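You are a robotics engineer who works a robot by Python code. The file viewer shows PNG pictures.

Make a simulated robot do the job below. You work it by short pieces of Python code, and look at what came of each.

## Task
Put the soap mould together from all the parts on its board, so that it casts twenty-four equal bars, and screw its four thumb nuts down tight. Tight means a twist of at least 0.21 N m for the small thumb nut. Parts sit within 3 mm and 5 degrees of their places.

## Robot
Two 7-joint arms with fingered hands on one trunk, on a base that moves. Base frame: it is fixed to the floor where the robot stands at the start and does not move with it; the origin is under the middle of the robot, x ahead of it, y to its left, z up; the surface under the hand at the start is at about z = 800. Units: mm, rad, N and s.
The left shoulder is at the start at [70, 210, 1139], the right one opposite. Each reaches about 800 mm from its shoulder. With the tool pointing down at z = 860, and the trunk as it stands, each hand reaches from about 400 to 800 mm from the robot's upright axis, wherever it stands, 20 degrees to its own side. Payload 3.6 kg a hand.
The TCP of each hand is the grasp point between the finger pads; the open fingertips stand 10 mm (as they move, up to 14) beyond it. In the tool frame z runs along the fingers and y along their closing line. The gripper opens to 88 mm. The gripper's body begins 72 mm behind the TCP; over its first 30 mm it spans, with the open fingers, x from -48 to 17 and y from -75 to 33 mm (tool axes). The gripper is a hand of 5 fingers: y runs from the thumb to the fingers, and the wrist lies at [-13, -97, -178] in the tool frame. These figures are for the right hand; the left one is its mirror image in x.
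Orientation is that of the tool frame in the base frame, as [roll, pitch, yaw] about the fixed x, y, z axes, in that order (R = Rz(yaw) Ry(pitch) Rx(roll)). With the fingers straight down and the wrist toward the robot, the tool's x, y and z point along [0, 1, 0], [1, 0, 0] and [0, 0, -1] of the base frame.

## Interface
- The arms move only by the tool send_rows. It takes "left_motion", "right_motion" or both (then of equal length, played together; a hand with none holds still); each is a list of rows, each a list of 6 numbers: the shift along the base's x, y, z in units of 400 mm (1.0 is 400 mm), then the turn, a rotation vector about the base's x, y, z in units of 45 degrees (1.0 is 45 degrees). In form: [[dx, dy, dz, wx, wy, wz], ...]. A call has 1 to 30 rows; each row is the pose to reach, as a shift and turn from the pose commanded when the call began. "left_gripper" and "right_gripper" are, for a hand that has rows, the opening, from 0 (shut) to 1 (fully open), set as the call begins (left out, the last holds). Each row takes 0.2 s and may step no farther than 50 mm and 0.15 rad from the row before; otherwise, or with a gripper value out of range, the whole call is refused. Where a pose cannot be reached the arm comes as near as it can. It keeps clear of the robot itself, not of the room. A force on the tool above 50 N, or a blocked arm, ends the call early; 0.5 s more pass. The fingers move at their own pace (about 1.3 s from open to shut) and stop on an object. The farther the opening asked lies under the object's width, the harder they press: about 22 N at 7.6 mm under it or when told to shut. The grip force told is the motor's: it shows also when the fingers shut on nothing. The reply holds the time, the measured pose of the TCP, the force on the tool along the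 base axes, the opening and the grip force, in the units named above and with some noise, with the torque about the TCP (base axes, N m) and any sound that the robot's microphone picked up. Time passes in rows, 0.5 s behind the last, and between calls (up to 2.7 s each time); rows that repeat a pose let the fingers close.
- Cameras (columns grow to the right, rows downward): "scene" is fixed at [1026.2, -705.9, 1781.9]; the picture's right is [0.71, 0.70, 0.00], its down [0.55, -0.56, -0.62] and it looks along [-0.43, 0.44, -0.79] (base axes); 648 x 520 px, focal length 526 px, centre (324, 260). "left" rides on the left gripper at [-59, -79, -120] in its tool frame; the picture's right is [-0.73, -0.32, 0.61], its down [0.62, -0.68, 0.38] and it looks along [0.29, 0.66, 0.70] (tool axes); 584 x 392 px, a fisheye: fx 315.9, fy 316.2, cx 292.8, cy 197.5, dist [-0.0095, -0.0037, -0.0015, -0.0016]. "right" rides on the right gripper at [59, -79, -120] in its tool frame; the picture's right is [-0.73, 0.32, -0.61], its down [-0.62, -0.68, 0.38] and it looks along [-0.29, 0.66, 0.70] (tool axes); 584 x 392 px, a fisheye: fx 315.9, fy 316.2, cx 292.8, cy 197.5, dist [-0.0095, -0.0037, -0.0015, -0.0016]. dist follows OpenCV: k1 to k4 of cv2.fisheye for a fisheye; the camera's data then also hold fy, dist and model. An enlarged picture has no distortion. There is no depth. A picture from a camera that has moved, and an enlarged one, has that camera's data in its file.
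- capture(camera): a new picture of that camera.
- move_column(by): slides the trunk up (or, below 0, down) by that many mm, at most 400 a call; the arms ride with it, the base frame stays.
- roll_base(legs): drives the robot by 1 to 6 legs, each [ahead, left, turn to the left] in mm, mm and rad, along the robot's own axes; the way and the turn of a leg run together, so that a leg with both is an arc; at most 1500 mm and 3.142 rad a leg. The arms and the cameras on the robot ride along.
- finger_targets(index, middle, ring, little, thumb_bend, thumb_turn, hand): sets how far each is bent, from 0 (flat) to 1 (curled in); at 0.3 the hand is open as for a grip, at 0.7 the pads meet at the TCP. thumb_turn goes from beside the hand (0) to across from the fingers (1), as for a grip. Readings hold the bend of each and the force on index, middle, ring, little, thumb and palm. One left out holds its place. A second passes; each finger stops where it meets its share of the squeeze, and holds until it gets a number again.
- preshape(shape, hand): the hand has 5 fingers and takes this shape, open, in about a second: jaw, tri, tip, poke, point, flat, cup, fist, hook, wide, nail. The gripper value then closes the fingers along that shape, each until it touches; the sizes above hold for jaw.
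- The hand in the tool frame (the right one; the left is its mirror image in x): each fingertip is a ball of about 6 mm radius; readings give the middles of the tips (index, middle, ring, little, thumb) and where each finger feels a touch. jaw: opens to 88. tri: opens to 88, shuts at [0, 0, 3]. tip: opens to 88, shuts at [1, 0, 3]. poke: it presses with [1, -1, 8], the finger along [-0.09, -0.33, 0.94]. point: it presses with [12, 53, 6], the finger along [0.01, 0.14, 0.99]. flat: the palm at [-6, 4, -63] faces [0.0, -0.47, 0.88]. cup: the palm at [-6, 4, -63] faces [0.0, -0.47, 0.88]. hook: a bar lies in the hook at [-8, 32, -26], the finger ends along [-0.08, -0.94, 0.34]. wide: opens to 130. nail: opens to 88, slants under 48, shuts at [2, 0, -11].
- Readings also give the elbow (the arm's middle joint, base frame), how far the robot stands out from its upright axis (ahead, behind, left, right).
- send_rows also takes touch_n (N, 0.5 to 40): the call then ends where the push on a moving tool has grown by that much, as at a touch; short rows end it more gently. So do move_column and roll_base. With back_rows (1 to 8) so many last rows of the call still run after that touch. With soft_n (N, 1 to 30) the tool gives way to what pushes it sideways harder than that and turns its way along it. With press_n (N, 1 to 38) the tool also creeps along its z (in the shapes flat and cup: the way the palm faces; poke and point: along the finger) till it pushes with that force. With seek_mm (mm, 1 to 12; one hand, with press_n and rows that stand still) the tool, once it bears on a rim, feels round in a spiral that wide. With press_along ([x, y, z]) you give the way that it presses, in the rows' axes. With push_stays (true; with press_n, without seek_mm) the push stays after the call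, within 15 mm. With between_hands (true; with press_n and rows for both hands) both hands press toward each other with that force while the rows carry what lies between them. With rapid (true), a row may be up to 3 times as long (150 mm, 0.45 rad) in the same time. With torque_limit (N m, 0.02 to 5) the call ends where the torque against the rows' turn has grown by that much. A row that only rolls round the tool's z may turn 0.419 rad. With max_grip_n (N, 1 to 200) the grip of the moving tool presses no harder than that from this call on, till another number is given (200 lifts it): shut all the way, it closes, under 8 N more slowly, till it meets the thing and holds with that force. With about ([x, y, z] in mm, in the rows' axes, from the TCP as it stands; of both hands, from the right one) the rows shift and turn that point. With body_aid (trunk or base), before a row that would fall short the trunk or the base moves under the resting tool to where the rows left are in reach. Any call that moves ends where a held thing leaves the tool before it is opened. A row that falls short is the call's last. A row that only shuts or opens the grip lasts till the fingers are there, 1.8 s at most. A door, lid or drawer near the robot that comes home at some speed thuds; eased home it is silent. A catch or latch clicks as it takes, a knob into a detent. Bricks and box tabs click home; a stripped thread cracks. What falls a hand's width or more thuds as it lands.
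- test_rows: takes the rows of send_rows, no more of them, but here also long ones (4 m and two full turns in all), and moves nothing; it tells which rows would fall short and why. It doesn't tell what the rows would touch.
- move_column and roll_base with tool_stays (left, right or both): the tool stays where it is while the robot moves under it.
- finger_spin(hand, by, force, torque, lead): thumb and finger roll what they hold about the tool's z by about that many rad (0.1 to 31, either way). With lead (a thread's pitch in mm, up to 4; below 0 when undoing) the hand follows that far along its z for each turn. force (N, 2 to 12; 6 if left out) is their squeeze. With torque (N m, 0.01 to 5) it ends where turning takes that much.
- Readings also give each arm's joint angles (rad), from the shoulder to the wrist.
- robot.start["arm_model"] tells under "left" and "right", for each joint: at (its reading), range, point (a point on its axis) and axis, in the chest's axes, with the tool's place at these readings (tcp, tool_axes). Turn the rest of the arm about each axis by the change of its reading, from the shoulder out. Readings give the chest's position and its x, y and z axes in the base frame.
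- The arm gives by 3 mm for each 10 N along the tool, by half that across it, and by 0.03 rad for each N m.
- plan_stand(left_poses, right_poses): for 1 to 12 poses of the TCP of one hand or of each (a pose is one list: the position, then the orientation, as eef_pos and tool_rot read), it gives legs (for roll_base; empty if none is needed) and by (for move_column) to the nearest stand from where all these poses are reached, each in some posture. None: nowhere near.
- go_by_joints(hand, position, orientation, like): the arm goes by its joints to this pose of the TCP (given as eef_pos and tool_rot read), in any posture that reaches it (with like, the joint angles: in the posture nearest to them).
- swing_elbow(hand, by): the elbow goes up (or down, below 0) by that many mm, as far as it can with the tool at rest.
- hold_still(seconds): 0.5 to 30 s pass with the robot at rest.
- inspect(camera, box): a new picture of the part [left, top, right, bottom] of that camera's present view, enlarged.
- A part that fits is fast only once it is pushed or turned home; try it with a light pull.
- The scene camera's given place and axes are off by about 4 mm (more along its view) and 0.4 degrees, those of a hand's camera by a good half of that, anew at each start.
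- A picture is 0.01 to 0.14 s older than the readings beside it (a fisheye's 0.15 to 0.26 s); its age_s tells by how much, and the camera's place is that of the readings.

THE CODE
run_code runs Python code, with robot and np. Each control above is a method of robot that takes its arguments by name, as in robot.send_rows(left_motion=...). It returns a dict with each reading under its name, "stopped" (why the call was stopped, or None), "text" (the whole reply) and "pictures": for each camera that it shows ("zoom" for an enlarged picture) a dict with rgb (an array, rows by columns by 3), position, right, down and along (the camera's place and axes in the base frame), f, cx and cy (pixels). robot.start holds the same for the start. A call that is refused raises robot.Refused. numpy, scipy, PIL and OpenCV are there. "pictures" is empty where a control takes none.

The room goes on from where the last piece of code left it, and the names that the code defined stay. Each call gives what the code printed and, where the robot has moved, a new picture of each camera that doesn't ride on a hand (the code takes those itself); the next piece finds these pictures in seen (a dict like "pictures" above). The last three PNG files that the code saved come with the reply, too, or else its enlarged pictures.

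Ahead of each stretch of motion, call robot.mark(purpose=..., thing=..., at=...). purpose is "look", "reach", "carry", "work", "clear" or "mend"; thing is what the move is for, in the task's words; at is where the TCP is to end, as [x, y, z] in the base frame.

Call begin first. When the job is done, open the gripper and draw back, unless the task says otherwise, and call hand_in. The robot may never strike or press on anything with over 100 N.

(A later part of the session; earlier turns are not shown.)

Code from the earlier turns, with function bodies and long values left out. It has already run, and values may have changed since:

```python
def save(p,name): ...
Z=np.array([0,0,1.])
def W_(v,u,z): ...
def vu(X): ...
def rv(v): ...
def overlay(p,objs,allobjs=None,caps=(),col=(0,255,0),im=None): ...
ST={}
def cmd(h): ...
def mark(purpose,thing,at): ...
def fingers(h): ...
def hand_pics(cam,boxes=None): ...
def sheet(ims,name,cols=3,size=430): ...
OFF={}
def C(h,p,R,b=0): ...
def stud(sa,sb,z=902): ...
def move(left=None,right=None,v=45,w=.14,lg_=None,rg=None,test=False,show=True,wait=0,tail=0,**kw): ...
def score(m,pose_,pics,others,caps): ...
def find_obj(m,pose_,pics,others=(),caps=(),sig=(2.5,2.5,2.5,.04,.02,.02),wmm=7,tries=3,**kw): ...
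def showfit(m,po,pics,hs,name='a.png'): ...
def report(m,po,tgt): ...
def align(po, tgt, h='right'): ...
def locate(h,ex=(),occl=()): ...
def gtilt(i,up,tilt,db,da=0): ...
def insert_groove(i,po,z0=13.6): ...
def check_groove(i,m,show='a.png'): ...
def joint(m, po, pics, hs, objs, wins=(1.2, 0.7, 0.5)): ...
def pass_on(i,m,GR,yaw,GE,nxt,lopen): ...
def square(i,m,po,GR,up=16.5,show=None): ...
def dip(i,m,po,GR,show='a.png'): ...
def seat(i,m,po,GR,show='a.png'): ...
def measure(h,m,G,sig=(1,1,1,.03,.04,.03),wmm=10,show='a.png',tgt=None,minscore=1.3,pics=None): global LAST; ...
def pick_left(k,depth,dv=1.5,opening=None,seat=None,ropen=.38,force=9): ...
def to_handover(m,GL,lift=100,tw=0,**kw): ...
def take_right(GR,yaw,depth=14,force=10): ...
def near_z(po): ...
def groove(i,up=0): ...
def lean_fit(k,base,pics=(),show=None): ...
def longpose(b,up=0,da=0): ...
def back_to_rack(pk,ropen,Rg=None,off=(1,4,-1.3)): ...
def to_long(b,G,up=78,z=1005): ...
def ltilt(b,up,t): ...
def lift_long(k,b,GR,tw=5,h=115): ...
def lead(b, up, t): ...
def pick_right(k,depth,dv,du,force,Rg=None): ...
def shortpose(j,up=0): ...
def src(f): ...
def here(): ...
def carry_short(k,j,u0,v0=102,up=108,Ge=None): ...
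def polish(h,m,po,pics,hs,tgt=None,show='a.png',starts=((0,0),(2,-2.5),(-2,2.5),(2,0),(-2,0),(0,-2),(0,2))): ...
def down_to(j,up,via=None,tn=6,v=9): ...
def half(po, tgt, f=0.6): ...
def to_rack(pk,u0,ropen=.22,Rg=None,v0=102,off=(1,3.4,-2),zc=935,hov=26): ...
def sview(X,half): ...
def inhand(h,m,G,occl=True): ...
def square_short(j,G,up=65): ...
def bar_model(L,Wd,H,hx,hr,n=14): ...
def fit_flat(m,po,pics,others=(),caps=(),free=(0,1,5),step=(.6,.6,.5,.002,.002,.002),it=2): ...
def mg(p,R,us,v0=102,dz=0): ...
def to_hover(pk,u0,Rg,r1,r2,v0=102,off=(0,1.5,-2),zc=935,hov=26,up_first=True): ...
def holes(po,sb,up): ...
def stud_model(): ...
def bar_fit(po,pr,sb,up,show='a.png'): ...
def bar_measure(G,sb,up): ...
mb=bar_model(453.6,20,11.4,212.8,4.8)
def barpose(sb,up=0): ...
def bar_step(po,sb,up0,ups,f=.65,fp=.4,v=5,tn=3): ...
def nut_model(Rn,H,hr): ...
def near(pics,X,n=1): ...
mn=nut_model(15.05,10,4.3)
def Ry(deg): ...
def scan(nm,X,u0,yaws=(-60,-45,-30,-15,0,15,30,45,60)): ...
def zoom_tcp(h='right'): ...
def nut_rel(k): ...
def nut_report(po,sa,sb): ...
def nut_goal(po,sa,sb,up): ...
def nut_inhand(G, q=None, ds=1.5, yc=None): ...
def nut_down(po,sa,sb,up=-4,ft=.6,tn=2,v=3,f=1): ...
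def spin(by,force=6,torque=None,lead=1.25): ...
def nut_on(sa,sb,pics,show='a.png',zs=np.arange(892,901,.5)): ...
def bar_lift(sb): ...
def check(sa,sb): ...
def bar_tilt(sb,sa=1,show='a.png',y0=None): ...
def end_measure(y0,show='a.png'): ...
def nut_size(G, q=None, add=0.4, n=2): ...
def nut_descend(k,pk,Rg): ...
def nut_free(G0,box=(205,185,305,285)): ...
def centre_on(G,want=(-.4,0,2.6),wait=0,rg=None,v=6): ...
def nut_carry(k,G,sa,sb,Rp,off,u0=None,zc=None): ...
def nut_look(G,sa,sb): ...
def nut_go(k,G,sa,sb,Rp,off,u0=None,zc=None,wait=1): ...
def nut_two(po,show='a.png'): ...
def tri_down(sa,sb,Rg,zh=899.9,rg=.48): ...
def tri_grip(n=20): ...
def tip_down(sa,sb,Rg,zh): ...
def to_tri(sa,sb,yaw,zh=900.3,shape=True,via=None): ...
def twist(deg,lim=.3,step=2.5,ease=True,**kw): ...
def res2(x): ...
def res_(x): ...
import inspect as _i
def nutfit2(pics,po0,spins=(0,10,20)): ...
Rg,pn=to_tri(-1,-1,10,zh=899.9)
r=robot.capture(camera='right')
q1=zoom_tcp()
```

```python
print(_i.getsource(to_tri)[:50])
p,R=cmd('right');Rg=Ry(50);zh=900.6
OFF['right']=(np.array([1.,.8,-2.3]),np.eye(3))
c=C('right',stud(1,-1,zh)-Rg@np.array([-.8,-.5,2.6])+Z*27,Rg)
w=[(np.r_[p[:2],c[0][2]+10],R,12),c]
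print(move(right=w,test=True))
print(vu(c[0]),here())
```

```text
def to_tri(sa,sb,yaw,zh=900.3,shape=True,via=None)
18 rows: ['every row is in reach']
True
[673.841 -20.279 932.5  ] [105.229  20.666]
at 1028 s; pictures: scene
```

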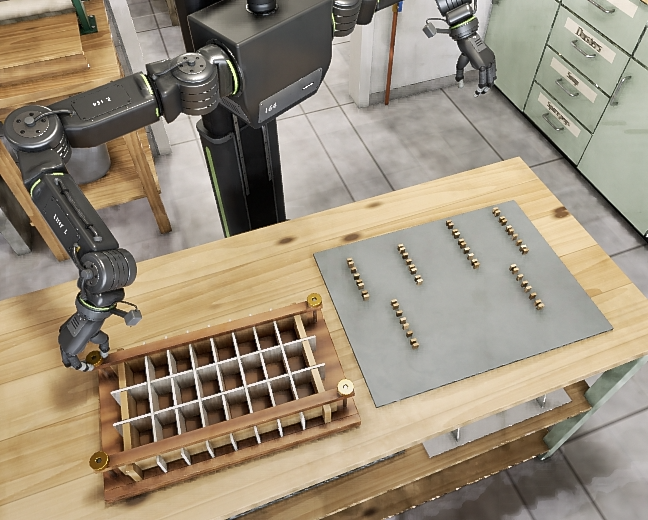

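```python
Rg,pn=to_tri(1,-1,55,zh=900.6,shape=False,via=10)
print([l for l in ST.keys() if 'allow' in l],[ST[l] for l in ST.keys() if 'allow' in l])
for d in (90,110,130,150):
    print(d,robot.test_rows(right_motion=[[0,0,-24/400,0,0,0],[0,0,-24/400,0,0,-d/2/45],[0,0,-24/400,0,0,-d/45]])['text'][:300])
```

```text
19 rows: ['every row is in reach']
None [1.025, 1.335, -1.119, 2.023, 1.288, -0.918, 0.222]
cam n 1121 med 0.11 [-0.27, 0.34, -1.47] [-0.11, -0.01, 0.1]
right true vu [670.625 -19.596 931.364] off [ 0.27  -0.623 -2.536] [-0.062 -0.083  0.117]
[-3.395  2.055 30.776]
nut on stud (1, -1) collar foot z 892.22 angle 26.1 score 2.58
["left joints allow a turn about the tool's z of", "right joints allow a turn about the tool's z of"] [[1.396, 0.0], [0.873, -1.745]]
90 every row is in reach
right fingertips at the last pose, as now bent (base frame): [[608.0, -340.0, 906.0], [595.0, -347.0, 906.0], [568.0, -324.0, 956.0], [559.0, -328.0, 962.0], [576.0, -295.0, 907.0]]
110 every row is in reach
right fingertips at the last pose, as now bent (base frame): [[600.0, -346.0, 906.0], [585.0, -348.0, 906.0], [568.0, -317.0, 956.0], [558.0, -317.0, 962.0], [586.0, -292.0, 907.0]]
130 every row is in reach
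right fingertips at the last pose, as now bent (base frame): [[590.0, -348.0, 906.0], [576.0, -344.0, 906.0], [570.0, -310.0, 956.0], [561.0, -307.0, 962.0], [595.0, -292.0, 907.0]]
150 right hand would fall short: row 3 (row 3: joint 3, 6 at its end (1 is at the shoulder); short by 2.0 mm and 0.401 rad; the last pose is in reach with the trunk moved by 100.0 mm; with body_aid the robot looks for a place from which the rows are in reach)
right fingertips at the last pose, as now be
at 1035 s; pictures: scene, b.png
```

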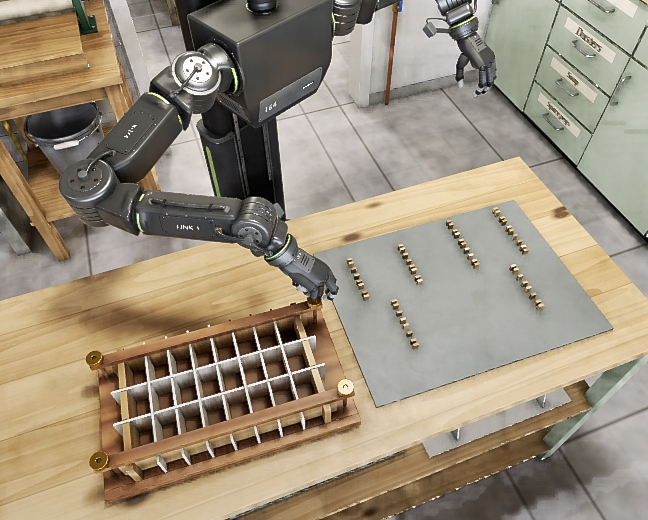

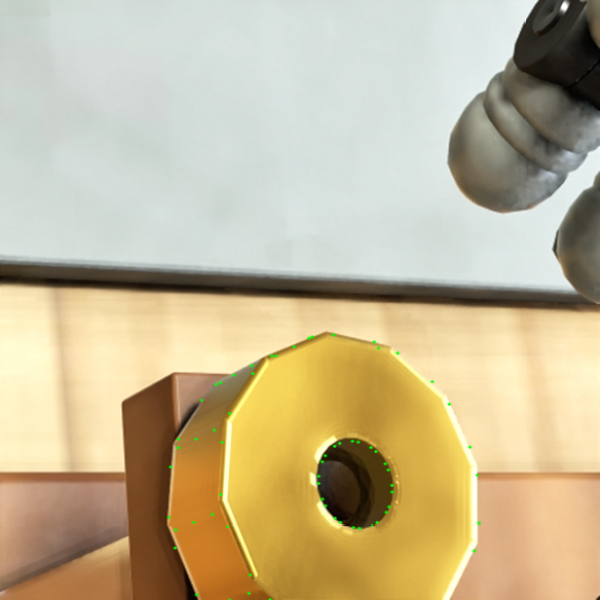

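```python
x=tri_down(1,-1,Rg,900.7)
q1=zoom_tcp();sheet([q1['rgb'],hand_pics('right',[[170,130,390,350]])[0]['rgb']],'a.png',2,600)
```

```text
None [-0.5, 0.7, -0.5]
right [[7.2, 26.6, 3.3], [-7.0, 27.0, 2.3], [-19.8, -6.1, -46.5], [-31.4, -7.1, -51.4], [-0.2, -27.8, 2.3]] [0.1, 0.0, 0.0, 0.1, 0.1, 0.0] [0.51, 0.51, 0.95, 0.96, 0.51, 1.0]
cam n 766 med 0.10 [-0.71, 0.12, -3.13] [-0.08, 0.02, 0.08]
right true vu [673.661 -20.111 903.225] off [-0.733 -1.2   -2.612] [-0.293 -0.079 -0.226]
nut in hand [-0.755  0.667  2.526]
at 1037 s; pictures: scene, a.png
```

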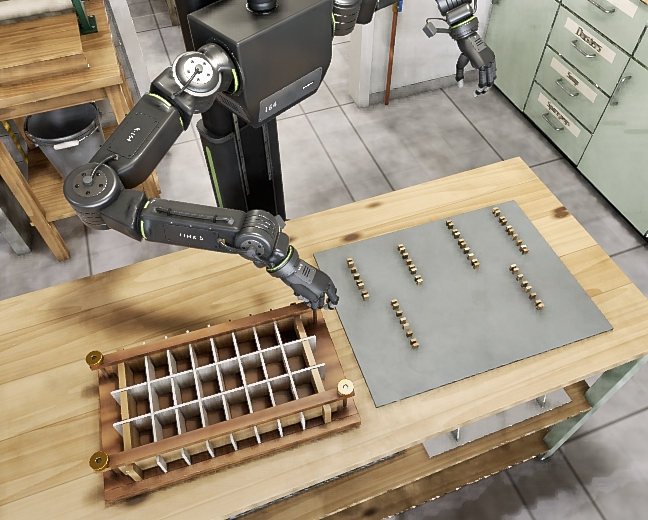

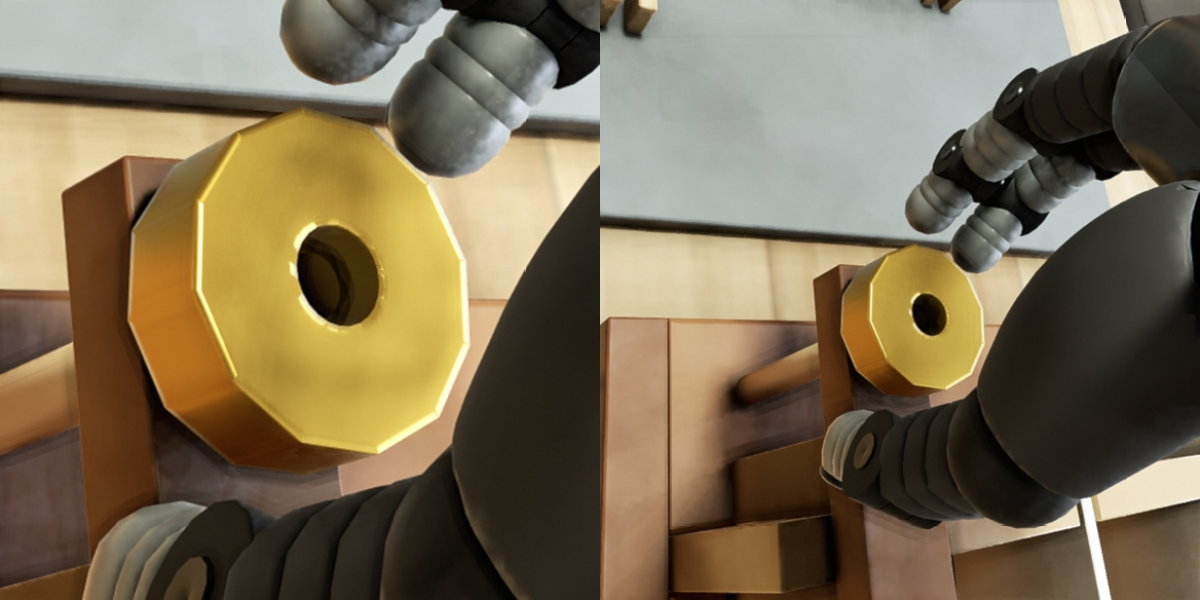

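```python
mark('work','thumb nut: screw it tight',stud(1,-1,903))
tri_grip(26)
r=twist(104,lim=.3,step=4)
```

```text
t 1038.7 stop None
 l vu [ 333.989  469.541 1060.7  ] F [0.1, -0.6, 0.1] T [-0.01, 0.0, -0.01] w 33.0 g 0.1
 r vu [674.265 -20.315 906.1  ] F [-0.4, 1.9, -0.3] T [-0.02, 0.01, 0.07] w 20.8 g 15.9
right [[6.4, 15.7, 2.9], [-8.1, 16.0, 3.1], [-21.1, -6.2, -51.0], [-29.3, -6.5, -55.9], [-0.6, -17.5, 1.6]] [6.4, 8.0, 0.0, 0.0, 13.2, 0.0] [0.61, 0.61, 0.99, 0.99, 0.6, 1.0]
[0.25, 0.31, 0.09]
None
turned 103.8 yaw -49.1 T [-0.01, -0.04, 0.14] F [1.8, 0.2, 0.6] grip 22.0 ["right joints allow a turn about the tool's z of: [0.349, -1.745]"]
right [[8.7, 15.2, 2.4], [-10.4, 15.8, 3.1], [-21.2, -3.8, -54.7], [-31.0, -4.8, -59.6], [-1.3, -16.8, 1.6]] [12.8, 10.1, 0.1, 0.1, 18.7, 0.0] [0.62, 0.61, 1.0, 1.0, 0.6, 1.0]
at 1045 s; pictures: scene
```

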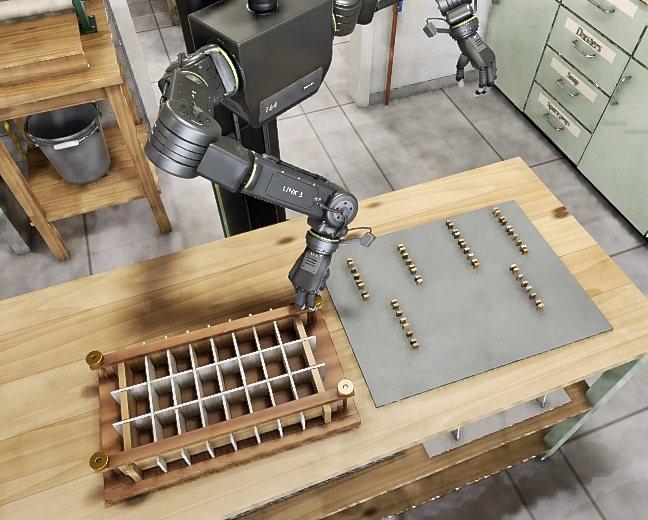

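```python
mark('work','thumb nut: wind the wrist back for the next stroke',stud(1,-1,903))
p,R=cmd('right');Rg=Ry(41)
r=move(right=[(p,Rg)],wait=3,rg=.48,tail=1,w=.14,show=False);print(r['stopped'],ST['right_force']);fingers('right')
TR,pr=locate('right');print('nut in hand',TR[1].T@(stud(1,-1,900.5)-TR[0]))
po=nut_on(1,-1,[zoom_tcp()])
bar_lift(-1)
nut_on(-1,-1,[sview(stud(-1,-1,898),14)],show=None,zs=np.arange(893,899,.5))
```

```text
None [0.3, -0.4, -1.1]
right [[7.6, 27.0, 2.5], [-8.6, 27.1, 4.8], [-21.2, -5.3, -46.5], [-30.5, -7.2, -51.7], [-0.5, -28.7, 2.4]] [0.1, 0.0, 0.1, 0.0, 0.0, 0.0] [0.51, 0.51, 0.95, 0.96, 0.5, 1.0]
cam n 519 med 0.08 [0.41, 1.46, -3.29] [-0.03, 0.27, 0.09]
right true vu [674.317 -19.475 902.562] off [ 0.024 -0.074 -2.838] [-0.004  0.41  -0.198]
nut in hand [-0.638 -0.072  2.061]
nut on stud (1, -1) collar foot z 892.26 angle 21.5 score 2.82
bar -1 left/right end (score,dz,da,db) [[1.63, 0.5, 0.7, -0.7], [1.29, 0.5, 0.7, 0.7]]
nut on stud (-1, -1) collar foot z 891.31 angle 18.7 score 2.12
at 1050 s; pictures: scene, a.png
```

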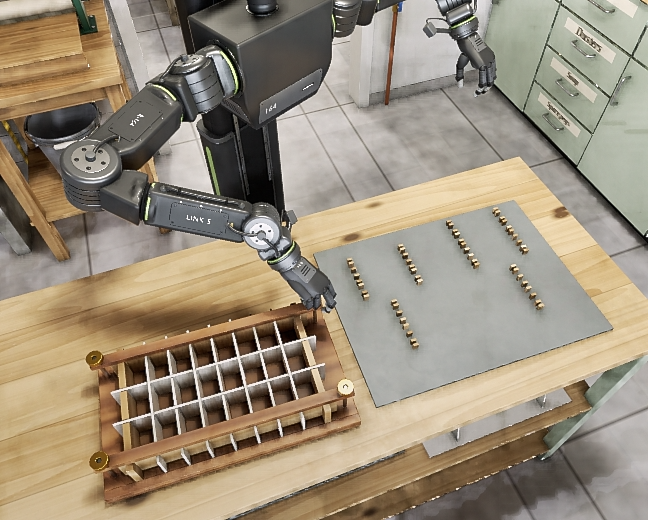

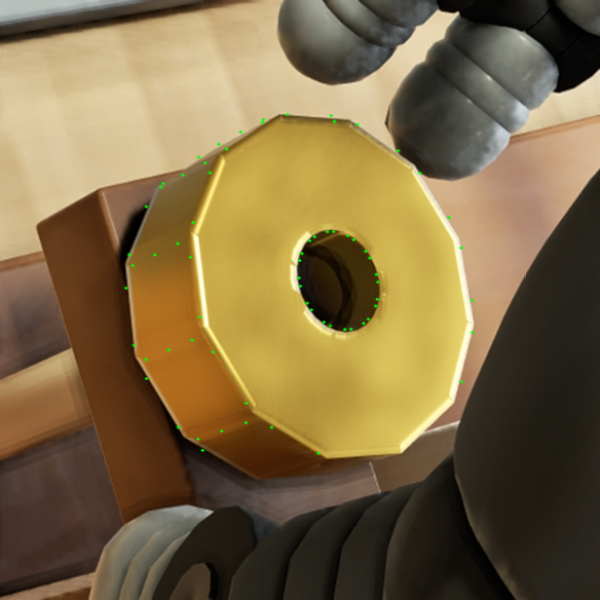

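```python
mark('work','thumb nut: screw it tight',stud(1,-1,903))
tri_grip(26)
r=twist(87,lim=.3,step=3)
```

```text
t 1051.9 stop None
 l vu [ 333.991  468.646 1060.9  ] F [1.3, 0.0, -0.7] T [-0.02, 0.02, 0.0] w 33.0 g 0.0
 r vu [675.115 -20.447 905.1  ] F [0.6, -0.5, 0.0] T [0.0, -0.04, 0.01] w 20.1 g 19.9
right [[8.0, 15.8, 2.7], [-8.6, 16.6, 3.8], [-21.2, -5.0, -53.3], [-31.7, -6.5, -58.4], [0.1, -17.9, 1.5]] [7.6, 10.0, 0.1, 0.1, 16.7, 0.0] [0.61, 0.6, 1.0, 1.0, 0.59, 1.0]
[0.73, 0.24, 0.19]
stopped in row 24 (right hand): the torque grew by the amount asked; the commanded pose is now the measured one
turned 69.0 yaw -28.4 T [0.0, -0.01, 0.33] F [-2.2, -2.6, 0.2] grip 21.2 ["right joints allow a turn about the tool's z of: [0.698, -1.396]"]
right [[7.2, 16.5, 3.0], [-6.2, 15.3, 3.4], [-20.6, -3.9, -55.0], [-31.3, -4.8, -59.7], [1.1, -16.8, 1.7]] [13.0, 8.3, 0.0, 0.0, 22.6, 0.0] [0.61, 0.62, 1.0, 1.0, 0.6, 1.0]
at 1059 s; pictures: scene
```

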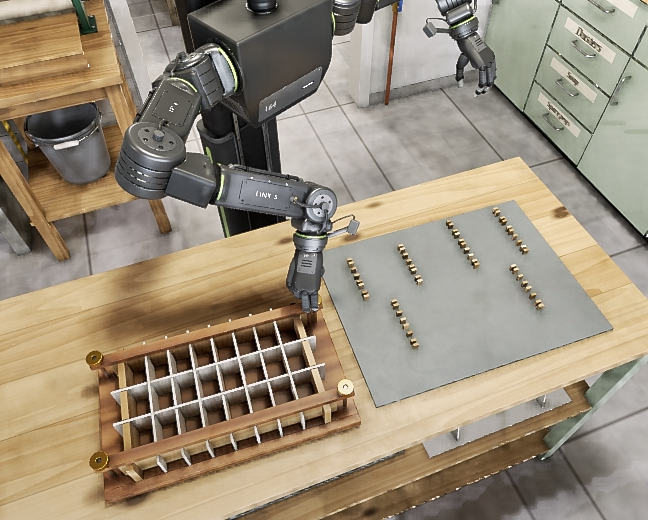

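```python
p,R=cmd('right')
tgt=W_(520,-170,1040)
mark('clear','soap mould: let go and draw back',tgt)
w=[(p+Z*55,R,20),(tgt,Ry(-10))]
assert move(right=w,test=True)
r=move(right=w,wait=3,rg=.55,v=30,tail=1,show=True);fingers('right')
print(r['text'][:200])
```

```text
9 rows: ['right hand would fall short: row 4, 5, 6, 7, 8, 9 (row 4: joint 3, 6 at its end (1 is at the shoulder); short by 16.0 mm and 0.017 rad; the last pose is in reach with the trunk moved by -150.0 mm; with body_aid the robot looks for a place from which the rows are in reach)']
Traceback (most recent call last):
  File "code230", line 5, in <module>
    assert move(right=w,test=True)
           ~~~~^^^^^^^^^^^^^^^^^^^
AssertionError
at 1059 s; pictures: scene
```

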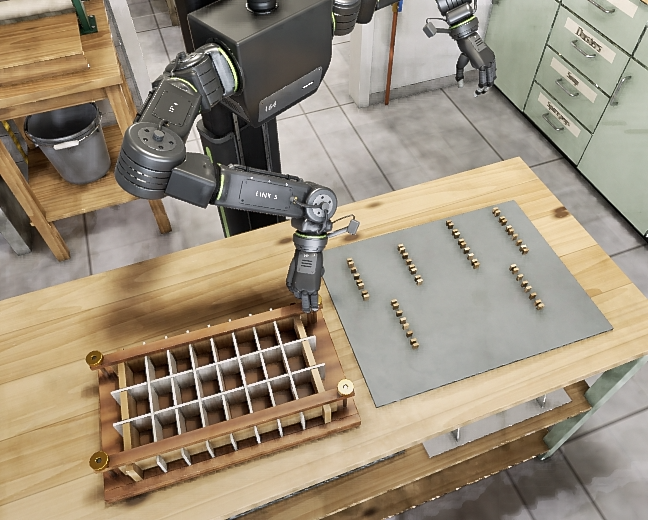

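```python
p,R=cmd('right')
for v_,u_,z_,y_ in [(560,-200,1020,10),(560,-250,1020,0),(540,-300,1020,-10),(590,-150,1020,15),(520,-250,1000,15),(600,-250,1040,0)]:
    w=[(p+Z*50,R,20),(W_(v_,u_,z_),Ry(y_))]
    print((v_,u_,z_,y_),end=' ');move(right=w,test=True)
```

```text
(560, -200, 1020, 10) 8 rows: ['right hand would fall short: row 4, 5, 6, 7, 8 (row 4: joint 3, 6 at its end (1 is at the shoulder); short by 17.0 mm and 0.052 rad; the last pose is in reach with the trunk moved by -50.0 mm; with body_aid the robot looks for a place from which the rows are in reach)']
(560, -250, 1020, 0) 9 rows: ['right hand would fall short: row 4, 5, 6, 7, 8, 9 (row 4: joint 3, 6 at its end (1 is at the shoulder); short by 25.0 mm and 0.052 rad; another posture of the arm reaches the last pose; with body_aid the robot looks for a place from which the rows are in reach)']
(540, -300, 1020, -10) 10 rows: ['right hand would fall short: row 4, 5, 6, 7, 8, 9, 10 (row 4: joint 3, 6 at its end (1 is at the shoulder); short by 35.0 mm and 0.035 rad; another posture of the arm reaches the last pose; with body_aid the robot looks for a place from which the rows are in reach)']
(590, -150, 1020, 15) 9 rows: ['right hand would fall short: row 6, 7, 8, 9 (row 6: joint 3, 6 at its end (1 is at the shoulder); short by 14.0 mm and 0.052 rad; another posture of the arm reaches the last pose; with body_aid the robot looks for a place from which the rows are in reach)']
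(520, -250, 1000, 15) 10 rows: ['right hand would fall short: row 4, 5, 6, 7, 8, 9, 10 (row 4: joint 3, 6 at its end (1 is at the shoulder); short by 8.0 mm and 0.017 rad; the last pose is in reach with the trunk moved by -100.0 mm; with body_aid the robot looks for a place from which the rows are in reach)']
(600, -250, 1040, 0) 9 rows: ['right hand would fall short: row 4, 5, 6, 7, 8, 9 (row 4: joint 3, 6 at its end (1 is at the shoulder); short by 14.0 mm and 0.017 rad; another posture of the arm reaches the last pose; with body_aid the robot looks for a place from which the rows are in reach)']
at 1059 s; pictures: scene
```

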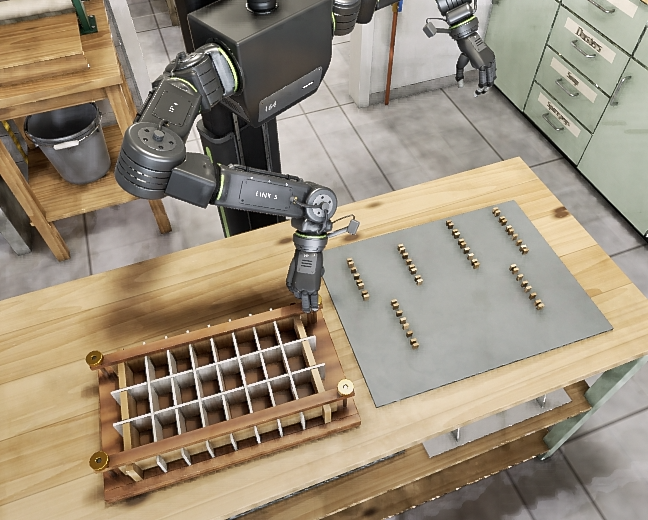

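```python
p,R=cmd('right')
V3=W_(1,0,0)-W_(0,0,0);ax=np.cross(V3,Z)
for v_,u_,z_,y_,t_ in [(560,-200,1020,5,30),(540,-230,1020,5,35),(540,-300,1020,0,35),(590,-150,1020,15,30)]:
    w=[(p+Z*45,R,15),(W_(v_,u_,z_),rv(ax*np.radians(t_))@Ry(y_))]
    print((v_,u_,z_,y_,t_),end=' ');move(right=w,v=30,test=True)
```

```text
(560, -200, 1020, 5, 30) 11 rows: ['right hand would fall short: row 4, 5, 6, 7, 8, 9, 10, 11 (row 4: joint 3, 6 at its end (1 is at the shoulder); short by 9.0 mm and 0.035 rad; the last pose is in reach with the trunk moved by 150.0 mm; with body_aid the robot looks for a place from which the rows are in reach)']
(540, -230, 1020, 5, 35) 12 rows: ['right hand would fall short: row 4, 5, 6, 7, 8, 9, 10, 11, 12 (row 4: joint 3, 6 at its end (1 is at the shoulder); short by 12.0 mm and 0.035 rad; the last pose is in reach with the trunk moved by 150.0 mm; with body_aid the robot looks for a place from which the rows are in reach)']
(540, -300, 1020, 0, 35) 14 rows: ['right hand would fall short: row 4, 5, 6, 7, 8, 9, 10, 11, 12, 13, 14 (row 4: joint 3, 6 at its end (1 is at the shoulder); short by 10.0 mm and 0.017 rad; the last pose is in reach with the trunk moved by 100.0 mm; with body_aid the robot looks for a place from which the rows are in reach)']
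(590, -150, 1020, 15, 30) 10 rows: ['right hand would fall short: row 4, 5, 6, 7, 8, 9, 10 (row 4: joint 3, 6 at its end (1 is at the shoulder); short by 4.0 mm and 0.017 rad; the last pose is in reach with the trunk moved by 150.0 mm; with body_aid the robot looks for a place from which the rows are in reach)']
at 1059 s; pictures: scene
```

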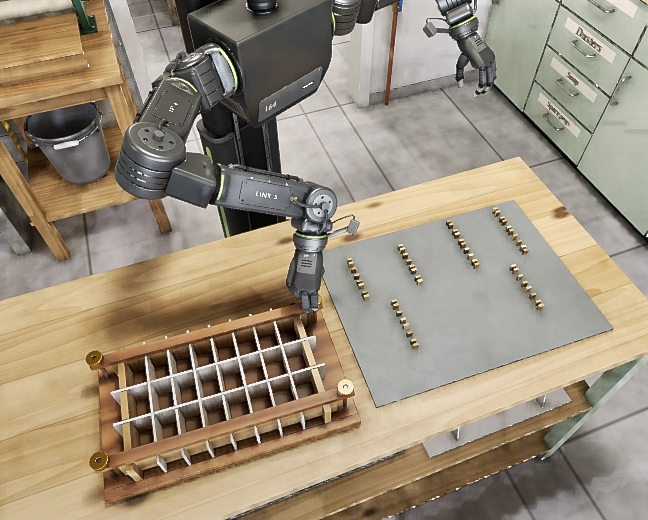

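```python
p,R=cmd('right');print(ST['right_joint angles'])
for v_,u_,z_,y_,t_ in [(600,-150,1020,40,0),(580,-200,1020,35,10),(560,-250,1020,30,10),(560,-200,1020,45,15),(600,-100,1030,50,0)]:
    w=[(p+Z*22,R,8),(p+Z*60,Ry(5),25),(W_(v_,u_,z_),rv(ax*np.radians(t_))@Ry(y_))]
    print((v_,u_,z_,y_,t_),end=' ');move(right=w,v=30,test=True)
```

```text
[1.951, 0.874, -2.314, 2.042, 1.023, -1.419, 2.22]
(600, -150, 1020, 40, 0) 12 rows: ['every row is in reach']
(580, -200, 1020, 35, 10) 14 rows: ['every row is in reach']
(560, -250, 1020, 30, 10) 15 rows: ['every row is in reach']
(560, -200, 1020, 45, 15) 14 rows: ['right hand would fall short: row 11, 12, 13 (row 11: joint 4 at its end (1 is at the shoulder); short by 19.0 mm and 0.07 rad; another posture of the arm reaches the last pose; with body_aid the robot looks for a place from which the rows are in reach)']
(600, -100, 1030, 50, 0) 13 rows: ['every row is in reach']
at 1059 s; pictures: scene
```

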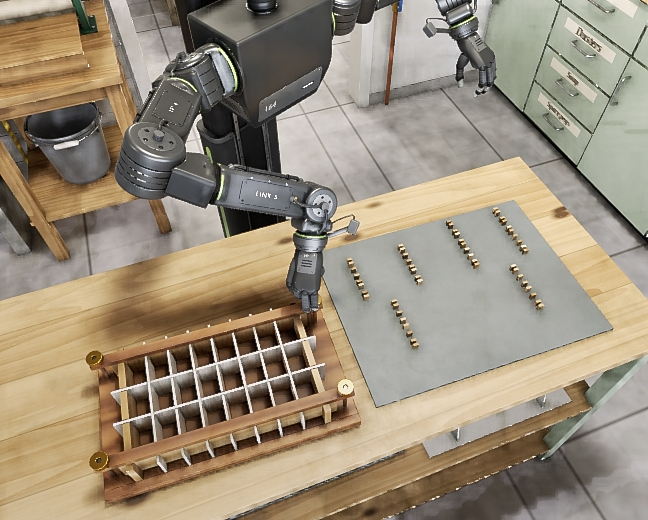

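```python
p,R=cmd('right');tgt=W_(560,-250,1020)
mark('clear','soap mould: let go and draw back',tgt)
w=[(p+Z*24,R,8),(p+Z*60,Ry(5),25),(tgt,rv(ax*np.radians(10))@Ry(30))]
r=move(right=w,wait=3,rg=.55,v=30,tail=1,show=True);fingers('right')
print(r['stopped'])
```

```text
t 1064.5 stop None
 l vu [ 334.574  467.485 1061.3  ] F [-0.2, -0.1, -0.4] T [-0.03, 0.01, -0.03] w 33.0 g 0.2
 r vu [ 561.214 -249.176 1020.8  ] F [-0.8, 0.8, -0.2] T [0.02, -0.01, 0.03] w 48.4 g 0.1
right [[7.4, 30.2, 3.8], [-6.4, 31.1, 4.5], [-21.4, -6.3, -47.0], [-30.3, -7.6, -51.7], [-0.1, -30.7, 2.4]] [0.0, 0.1, 0.1, 0.0, 0.0, 0.1] [0.48, 0.47, 0.95, 0.96, 0.49, 1.0]
None
at 1065 s; pictures: scene
```

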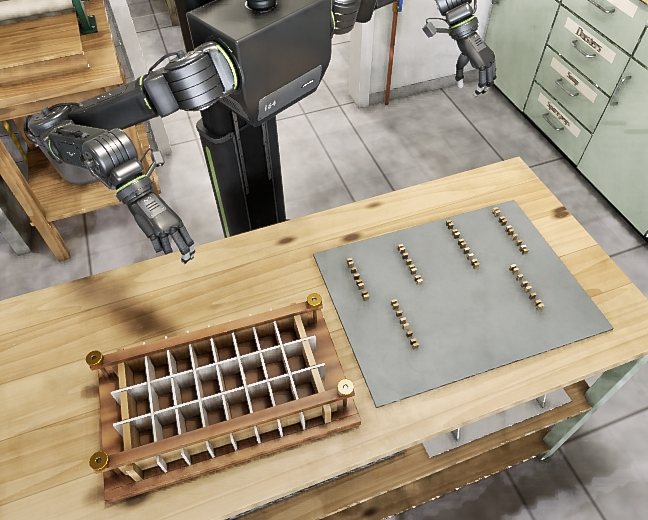

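```python
for sb in (-1,1): bar_lift(sb)
ims=[]
for s in ((1,-1),(1,1),(-1,-1),(-1,1)):
    q=sview(stud(*s,895),16);nut_on(*s,[q],show=None,zs=np.arange(893,899,.5));ims.append(q['rgb'])
sheet(ims,'a.png',4,390)
z=robot.inspect(camera='scene',box=[70,280,380,515])['pictures']['zoom']
from PIL import Image
im=Image.fromarray(z['rgb']);print(im.size);im.resize((1400,int(1400*im.size[1]/im.size[0])),Image.LANCZOS).save('b.png')
hq=robot.capture(camera='right')['pictures']['right']
z2=robot.inspect(camera='scene',box=[300,190,620,420])['pictures']['zoom']
sheet([hq['rgb'],z2['rgb']],'c.png',2,780)
```

```text
bar -1 left/right end (score,dz,da,db) [[1.25, 2.5, 0.7, 0.7], [1.3, 0.5, 0.7, 0.7]]
bar 1 left/right end (score,dz,da,db) [[1.11, -0.5, 0.7, 0.0], [1.01, 0.5, 0.7, 0.7]]
nut on stud (1, -1) collar foot z 892.15 angle 29.8 score 2.31
nut on stud (1, 1) collar foot z 892.40 angle 22.3 score 2.38
nut on stud (-1, -1) collar foot z 891.32 angle 18.6 score 2.13
nut on stud (-1, 1) collar foot z 891.70 angle 10.8 score 1.93
(648, 520)
at 1065 s; pictures: a.png, b.png, c.png
```

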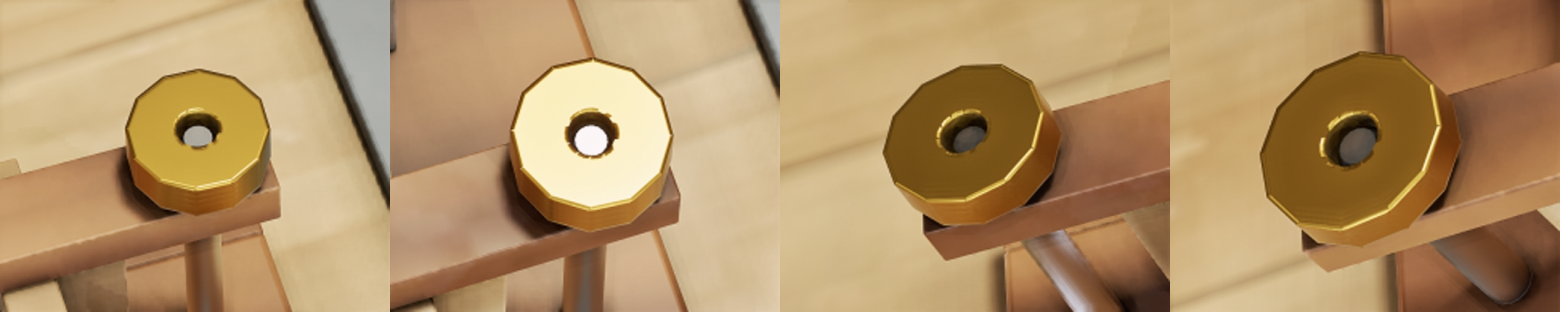

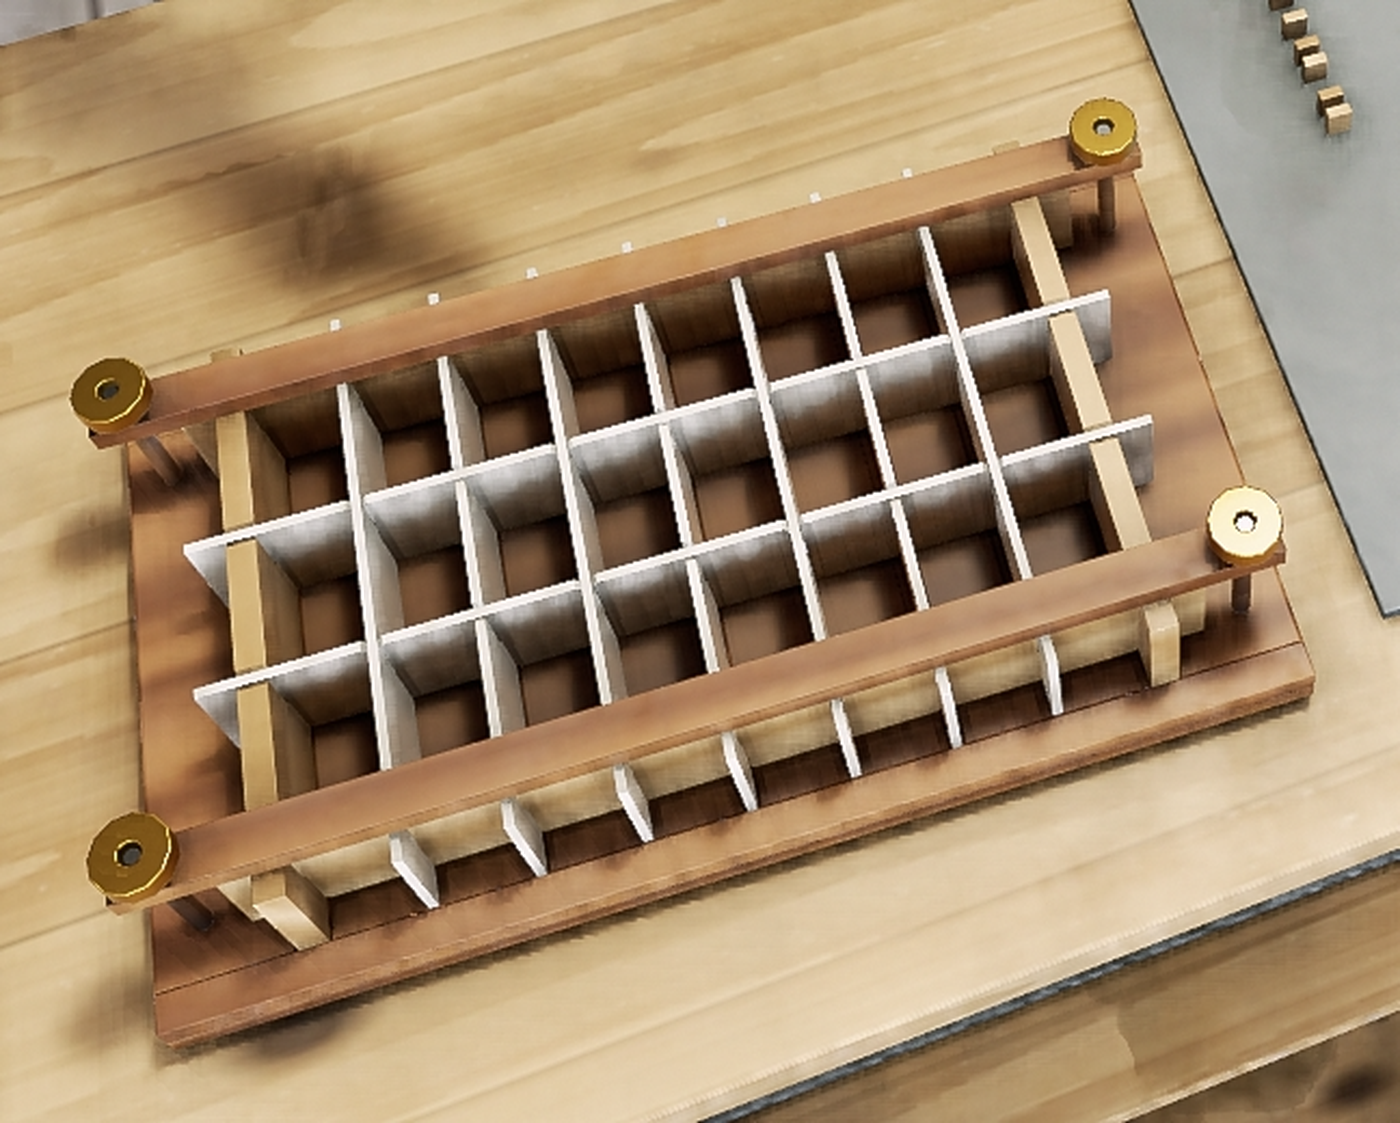

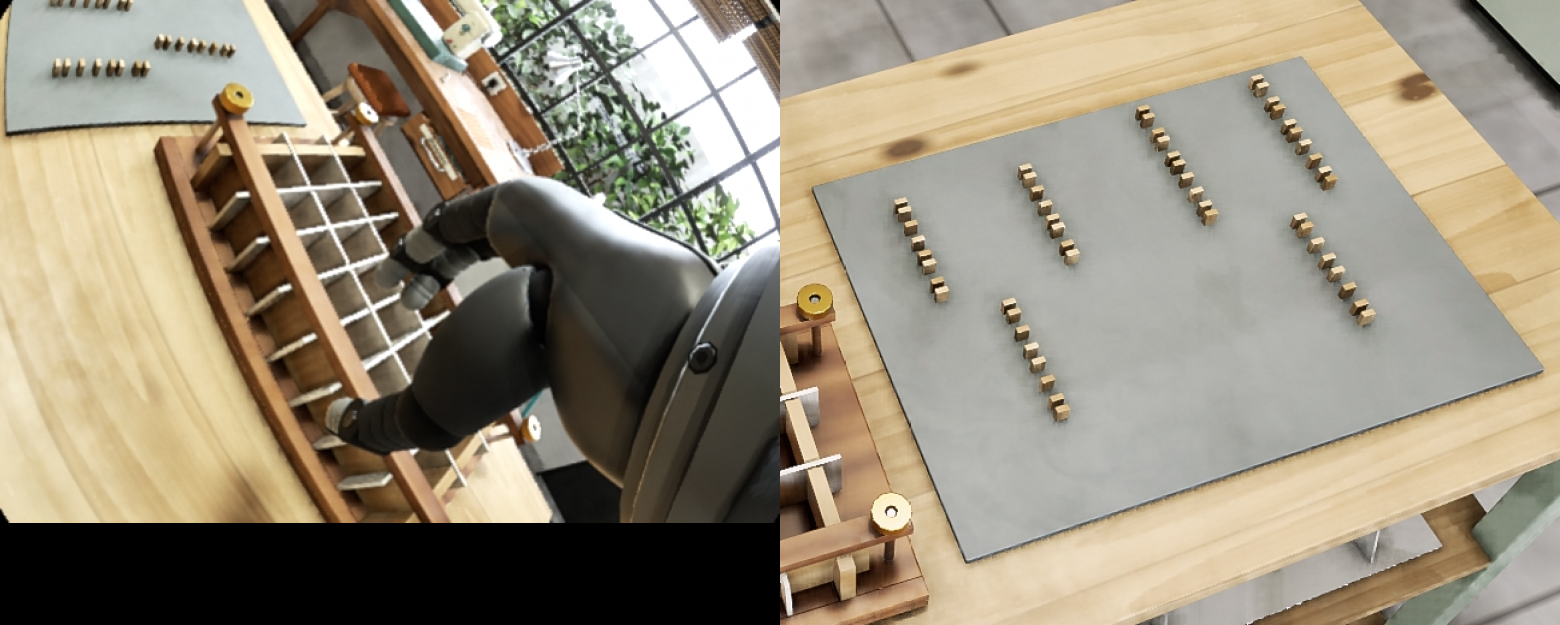

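```python
ims=[]
for sb in (-1,1):
    t=barpose(sb,0)
    for x in (1,-1):
        q=sview(t[1]+t[0]@np.array([190*x,0,0]),24)
        occ=[(mn,(np.eye(3),stud(x,sb,895.5)))]
        sc=[(round(score(mb,(t[0],t[1]+Z*dz),[q],occ,'auto'),2),dz) for dz in np.arange(-1,3.1,.5)]
        print(sb,x,sc)
        ims.append(overlay(q,[(mb,t)],occ+[(mb,t)],'auto'))
sheet(ims,'a.png',2,760)
```

```text
-1 1 [(np.float32(0.2), np.float64(-1.0)), (np.float32(0.32), np.float64(-0.5)), (np.float32(0.54), np.float64(0.0)), (np.float32(1.06), np.float64(0.5)), (np.float32(1.64), np.float64(1.0)), (np.float32(1.75), np.float64(1.5)), (np.float32(1.21), np.float64(2.0)), (np.float32(0.5), np.float64(2.5)), (np.float32(0.08), np.float64(3.0))]
-1 -1 [(np.float32(1.5), np.float64(-1.0)), (np.float32(1.69), np.float64(-0.5)), (np.float32(1.34), np.float64(0.0)), (np.float32(0.79), np.float64(0.5)), (np.float32(0.3), np.float64(1.0)), (np.float32(-0.03), np.float64(1.5)), (np.float32(-0.2), np.float64(2.0)), (np.float32(-0.27), np.float64(2.5)), (np.float32(-0.3), np.float64(3.0))]
1 1 [(np.float32(1.89), np.float64(-1.0)), (np.float32(2.01), np.float64(-0.5)), (np.float32(1.75), np.float64(0.0)), (np.float32(1.23), np.float64(0.5)), (np.float32(0.66), np.float64(1.0)), (np.float32(0.24), np.float64(1.5)), (np.float32(-0.01), np.float64(2.0)), (np.float32(-0.14), np.float64(2.5)), (np.float32(-0.17), np.float64(3.0))]
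1 -1 [(np.float32(1.71), np.float64(-1.0)), (np.float32(1.39), np.float64(-0.5)), (np.float32(0.91), np.float64(0.0)), (np.float32(0.48), np.float64(0.5)), (np.float32(0.18), np.float64(1.0)), (np.float32(-0.03), np.float64(1.5)), (np.float32(-0.2), np.float64(2.0)), (np.float32(-0.29), np.float64(2.5)), (np.float32(-0.33), np.float64(3.0))]
at 1065 s; pictures: a.png
```

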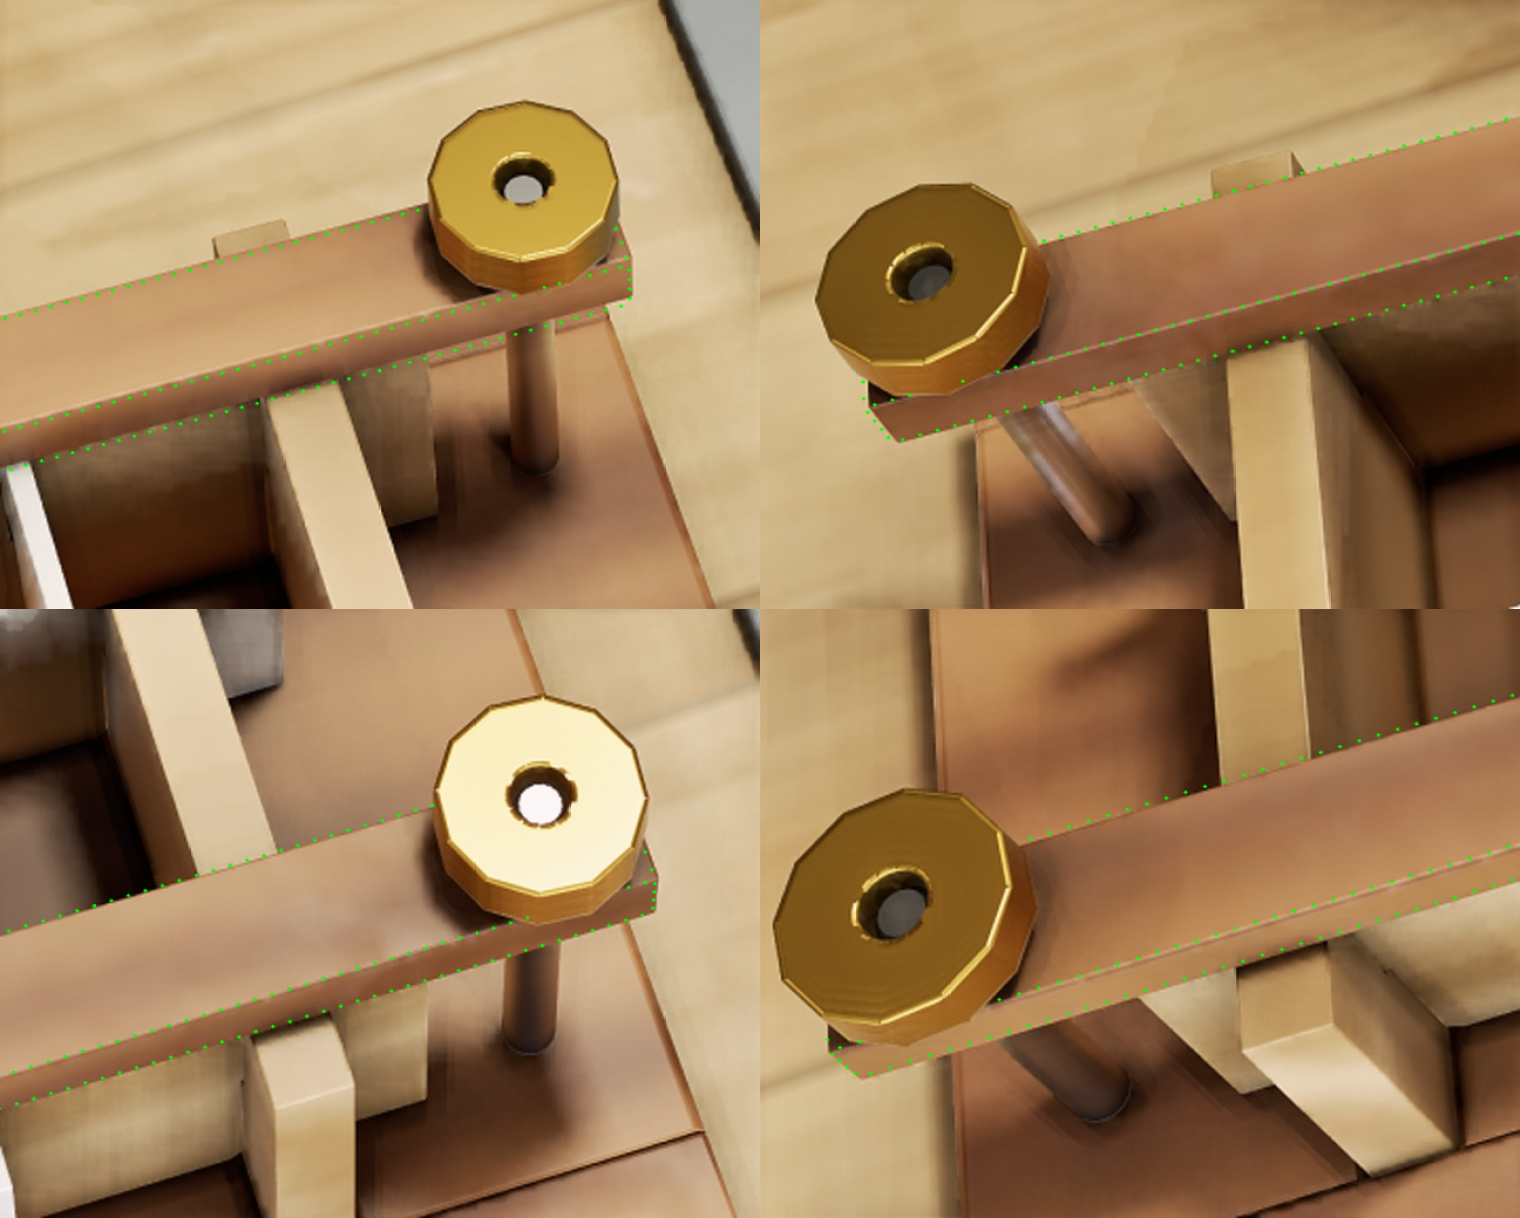

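Request:
hand_in()

```text
Handed in.
```

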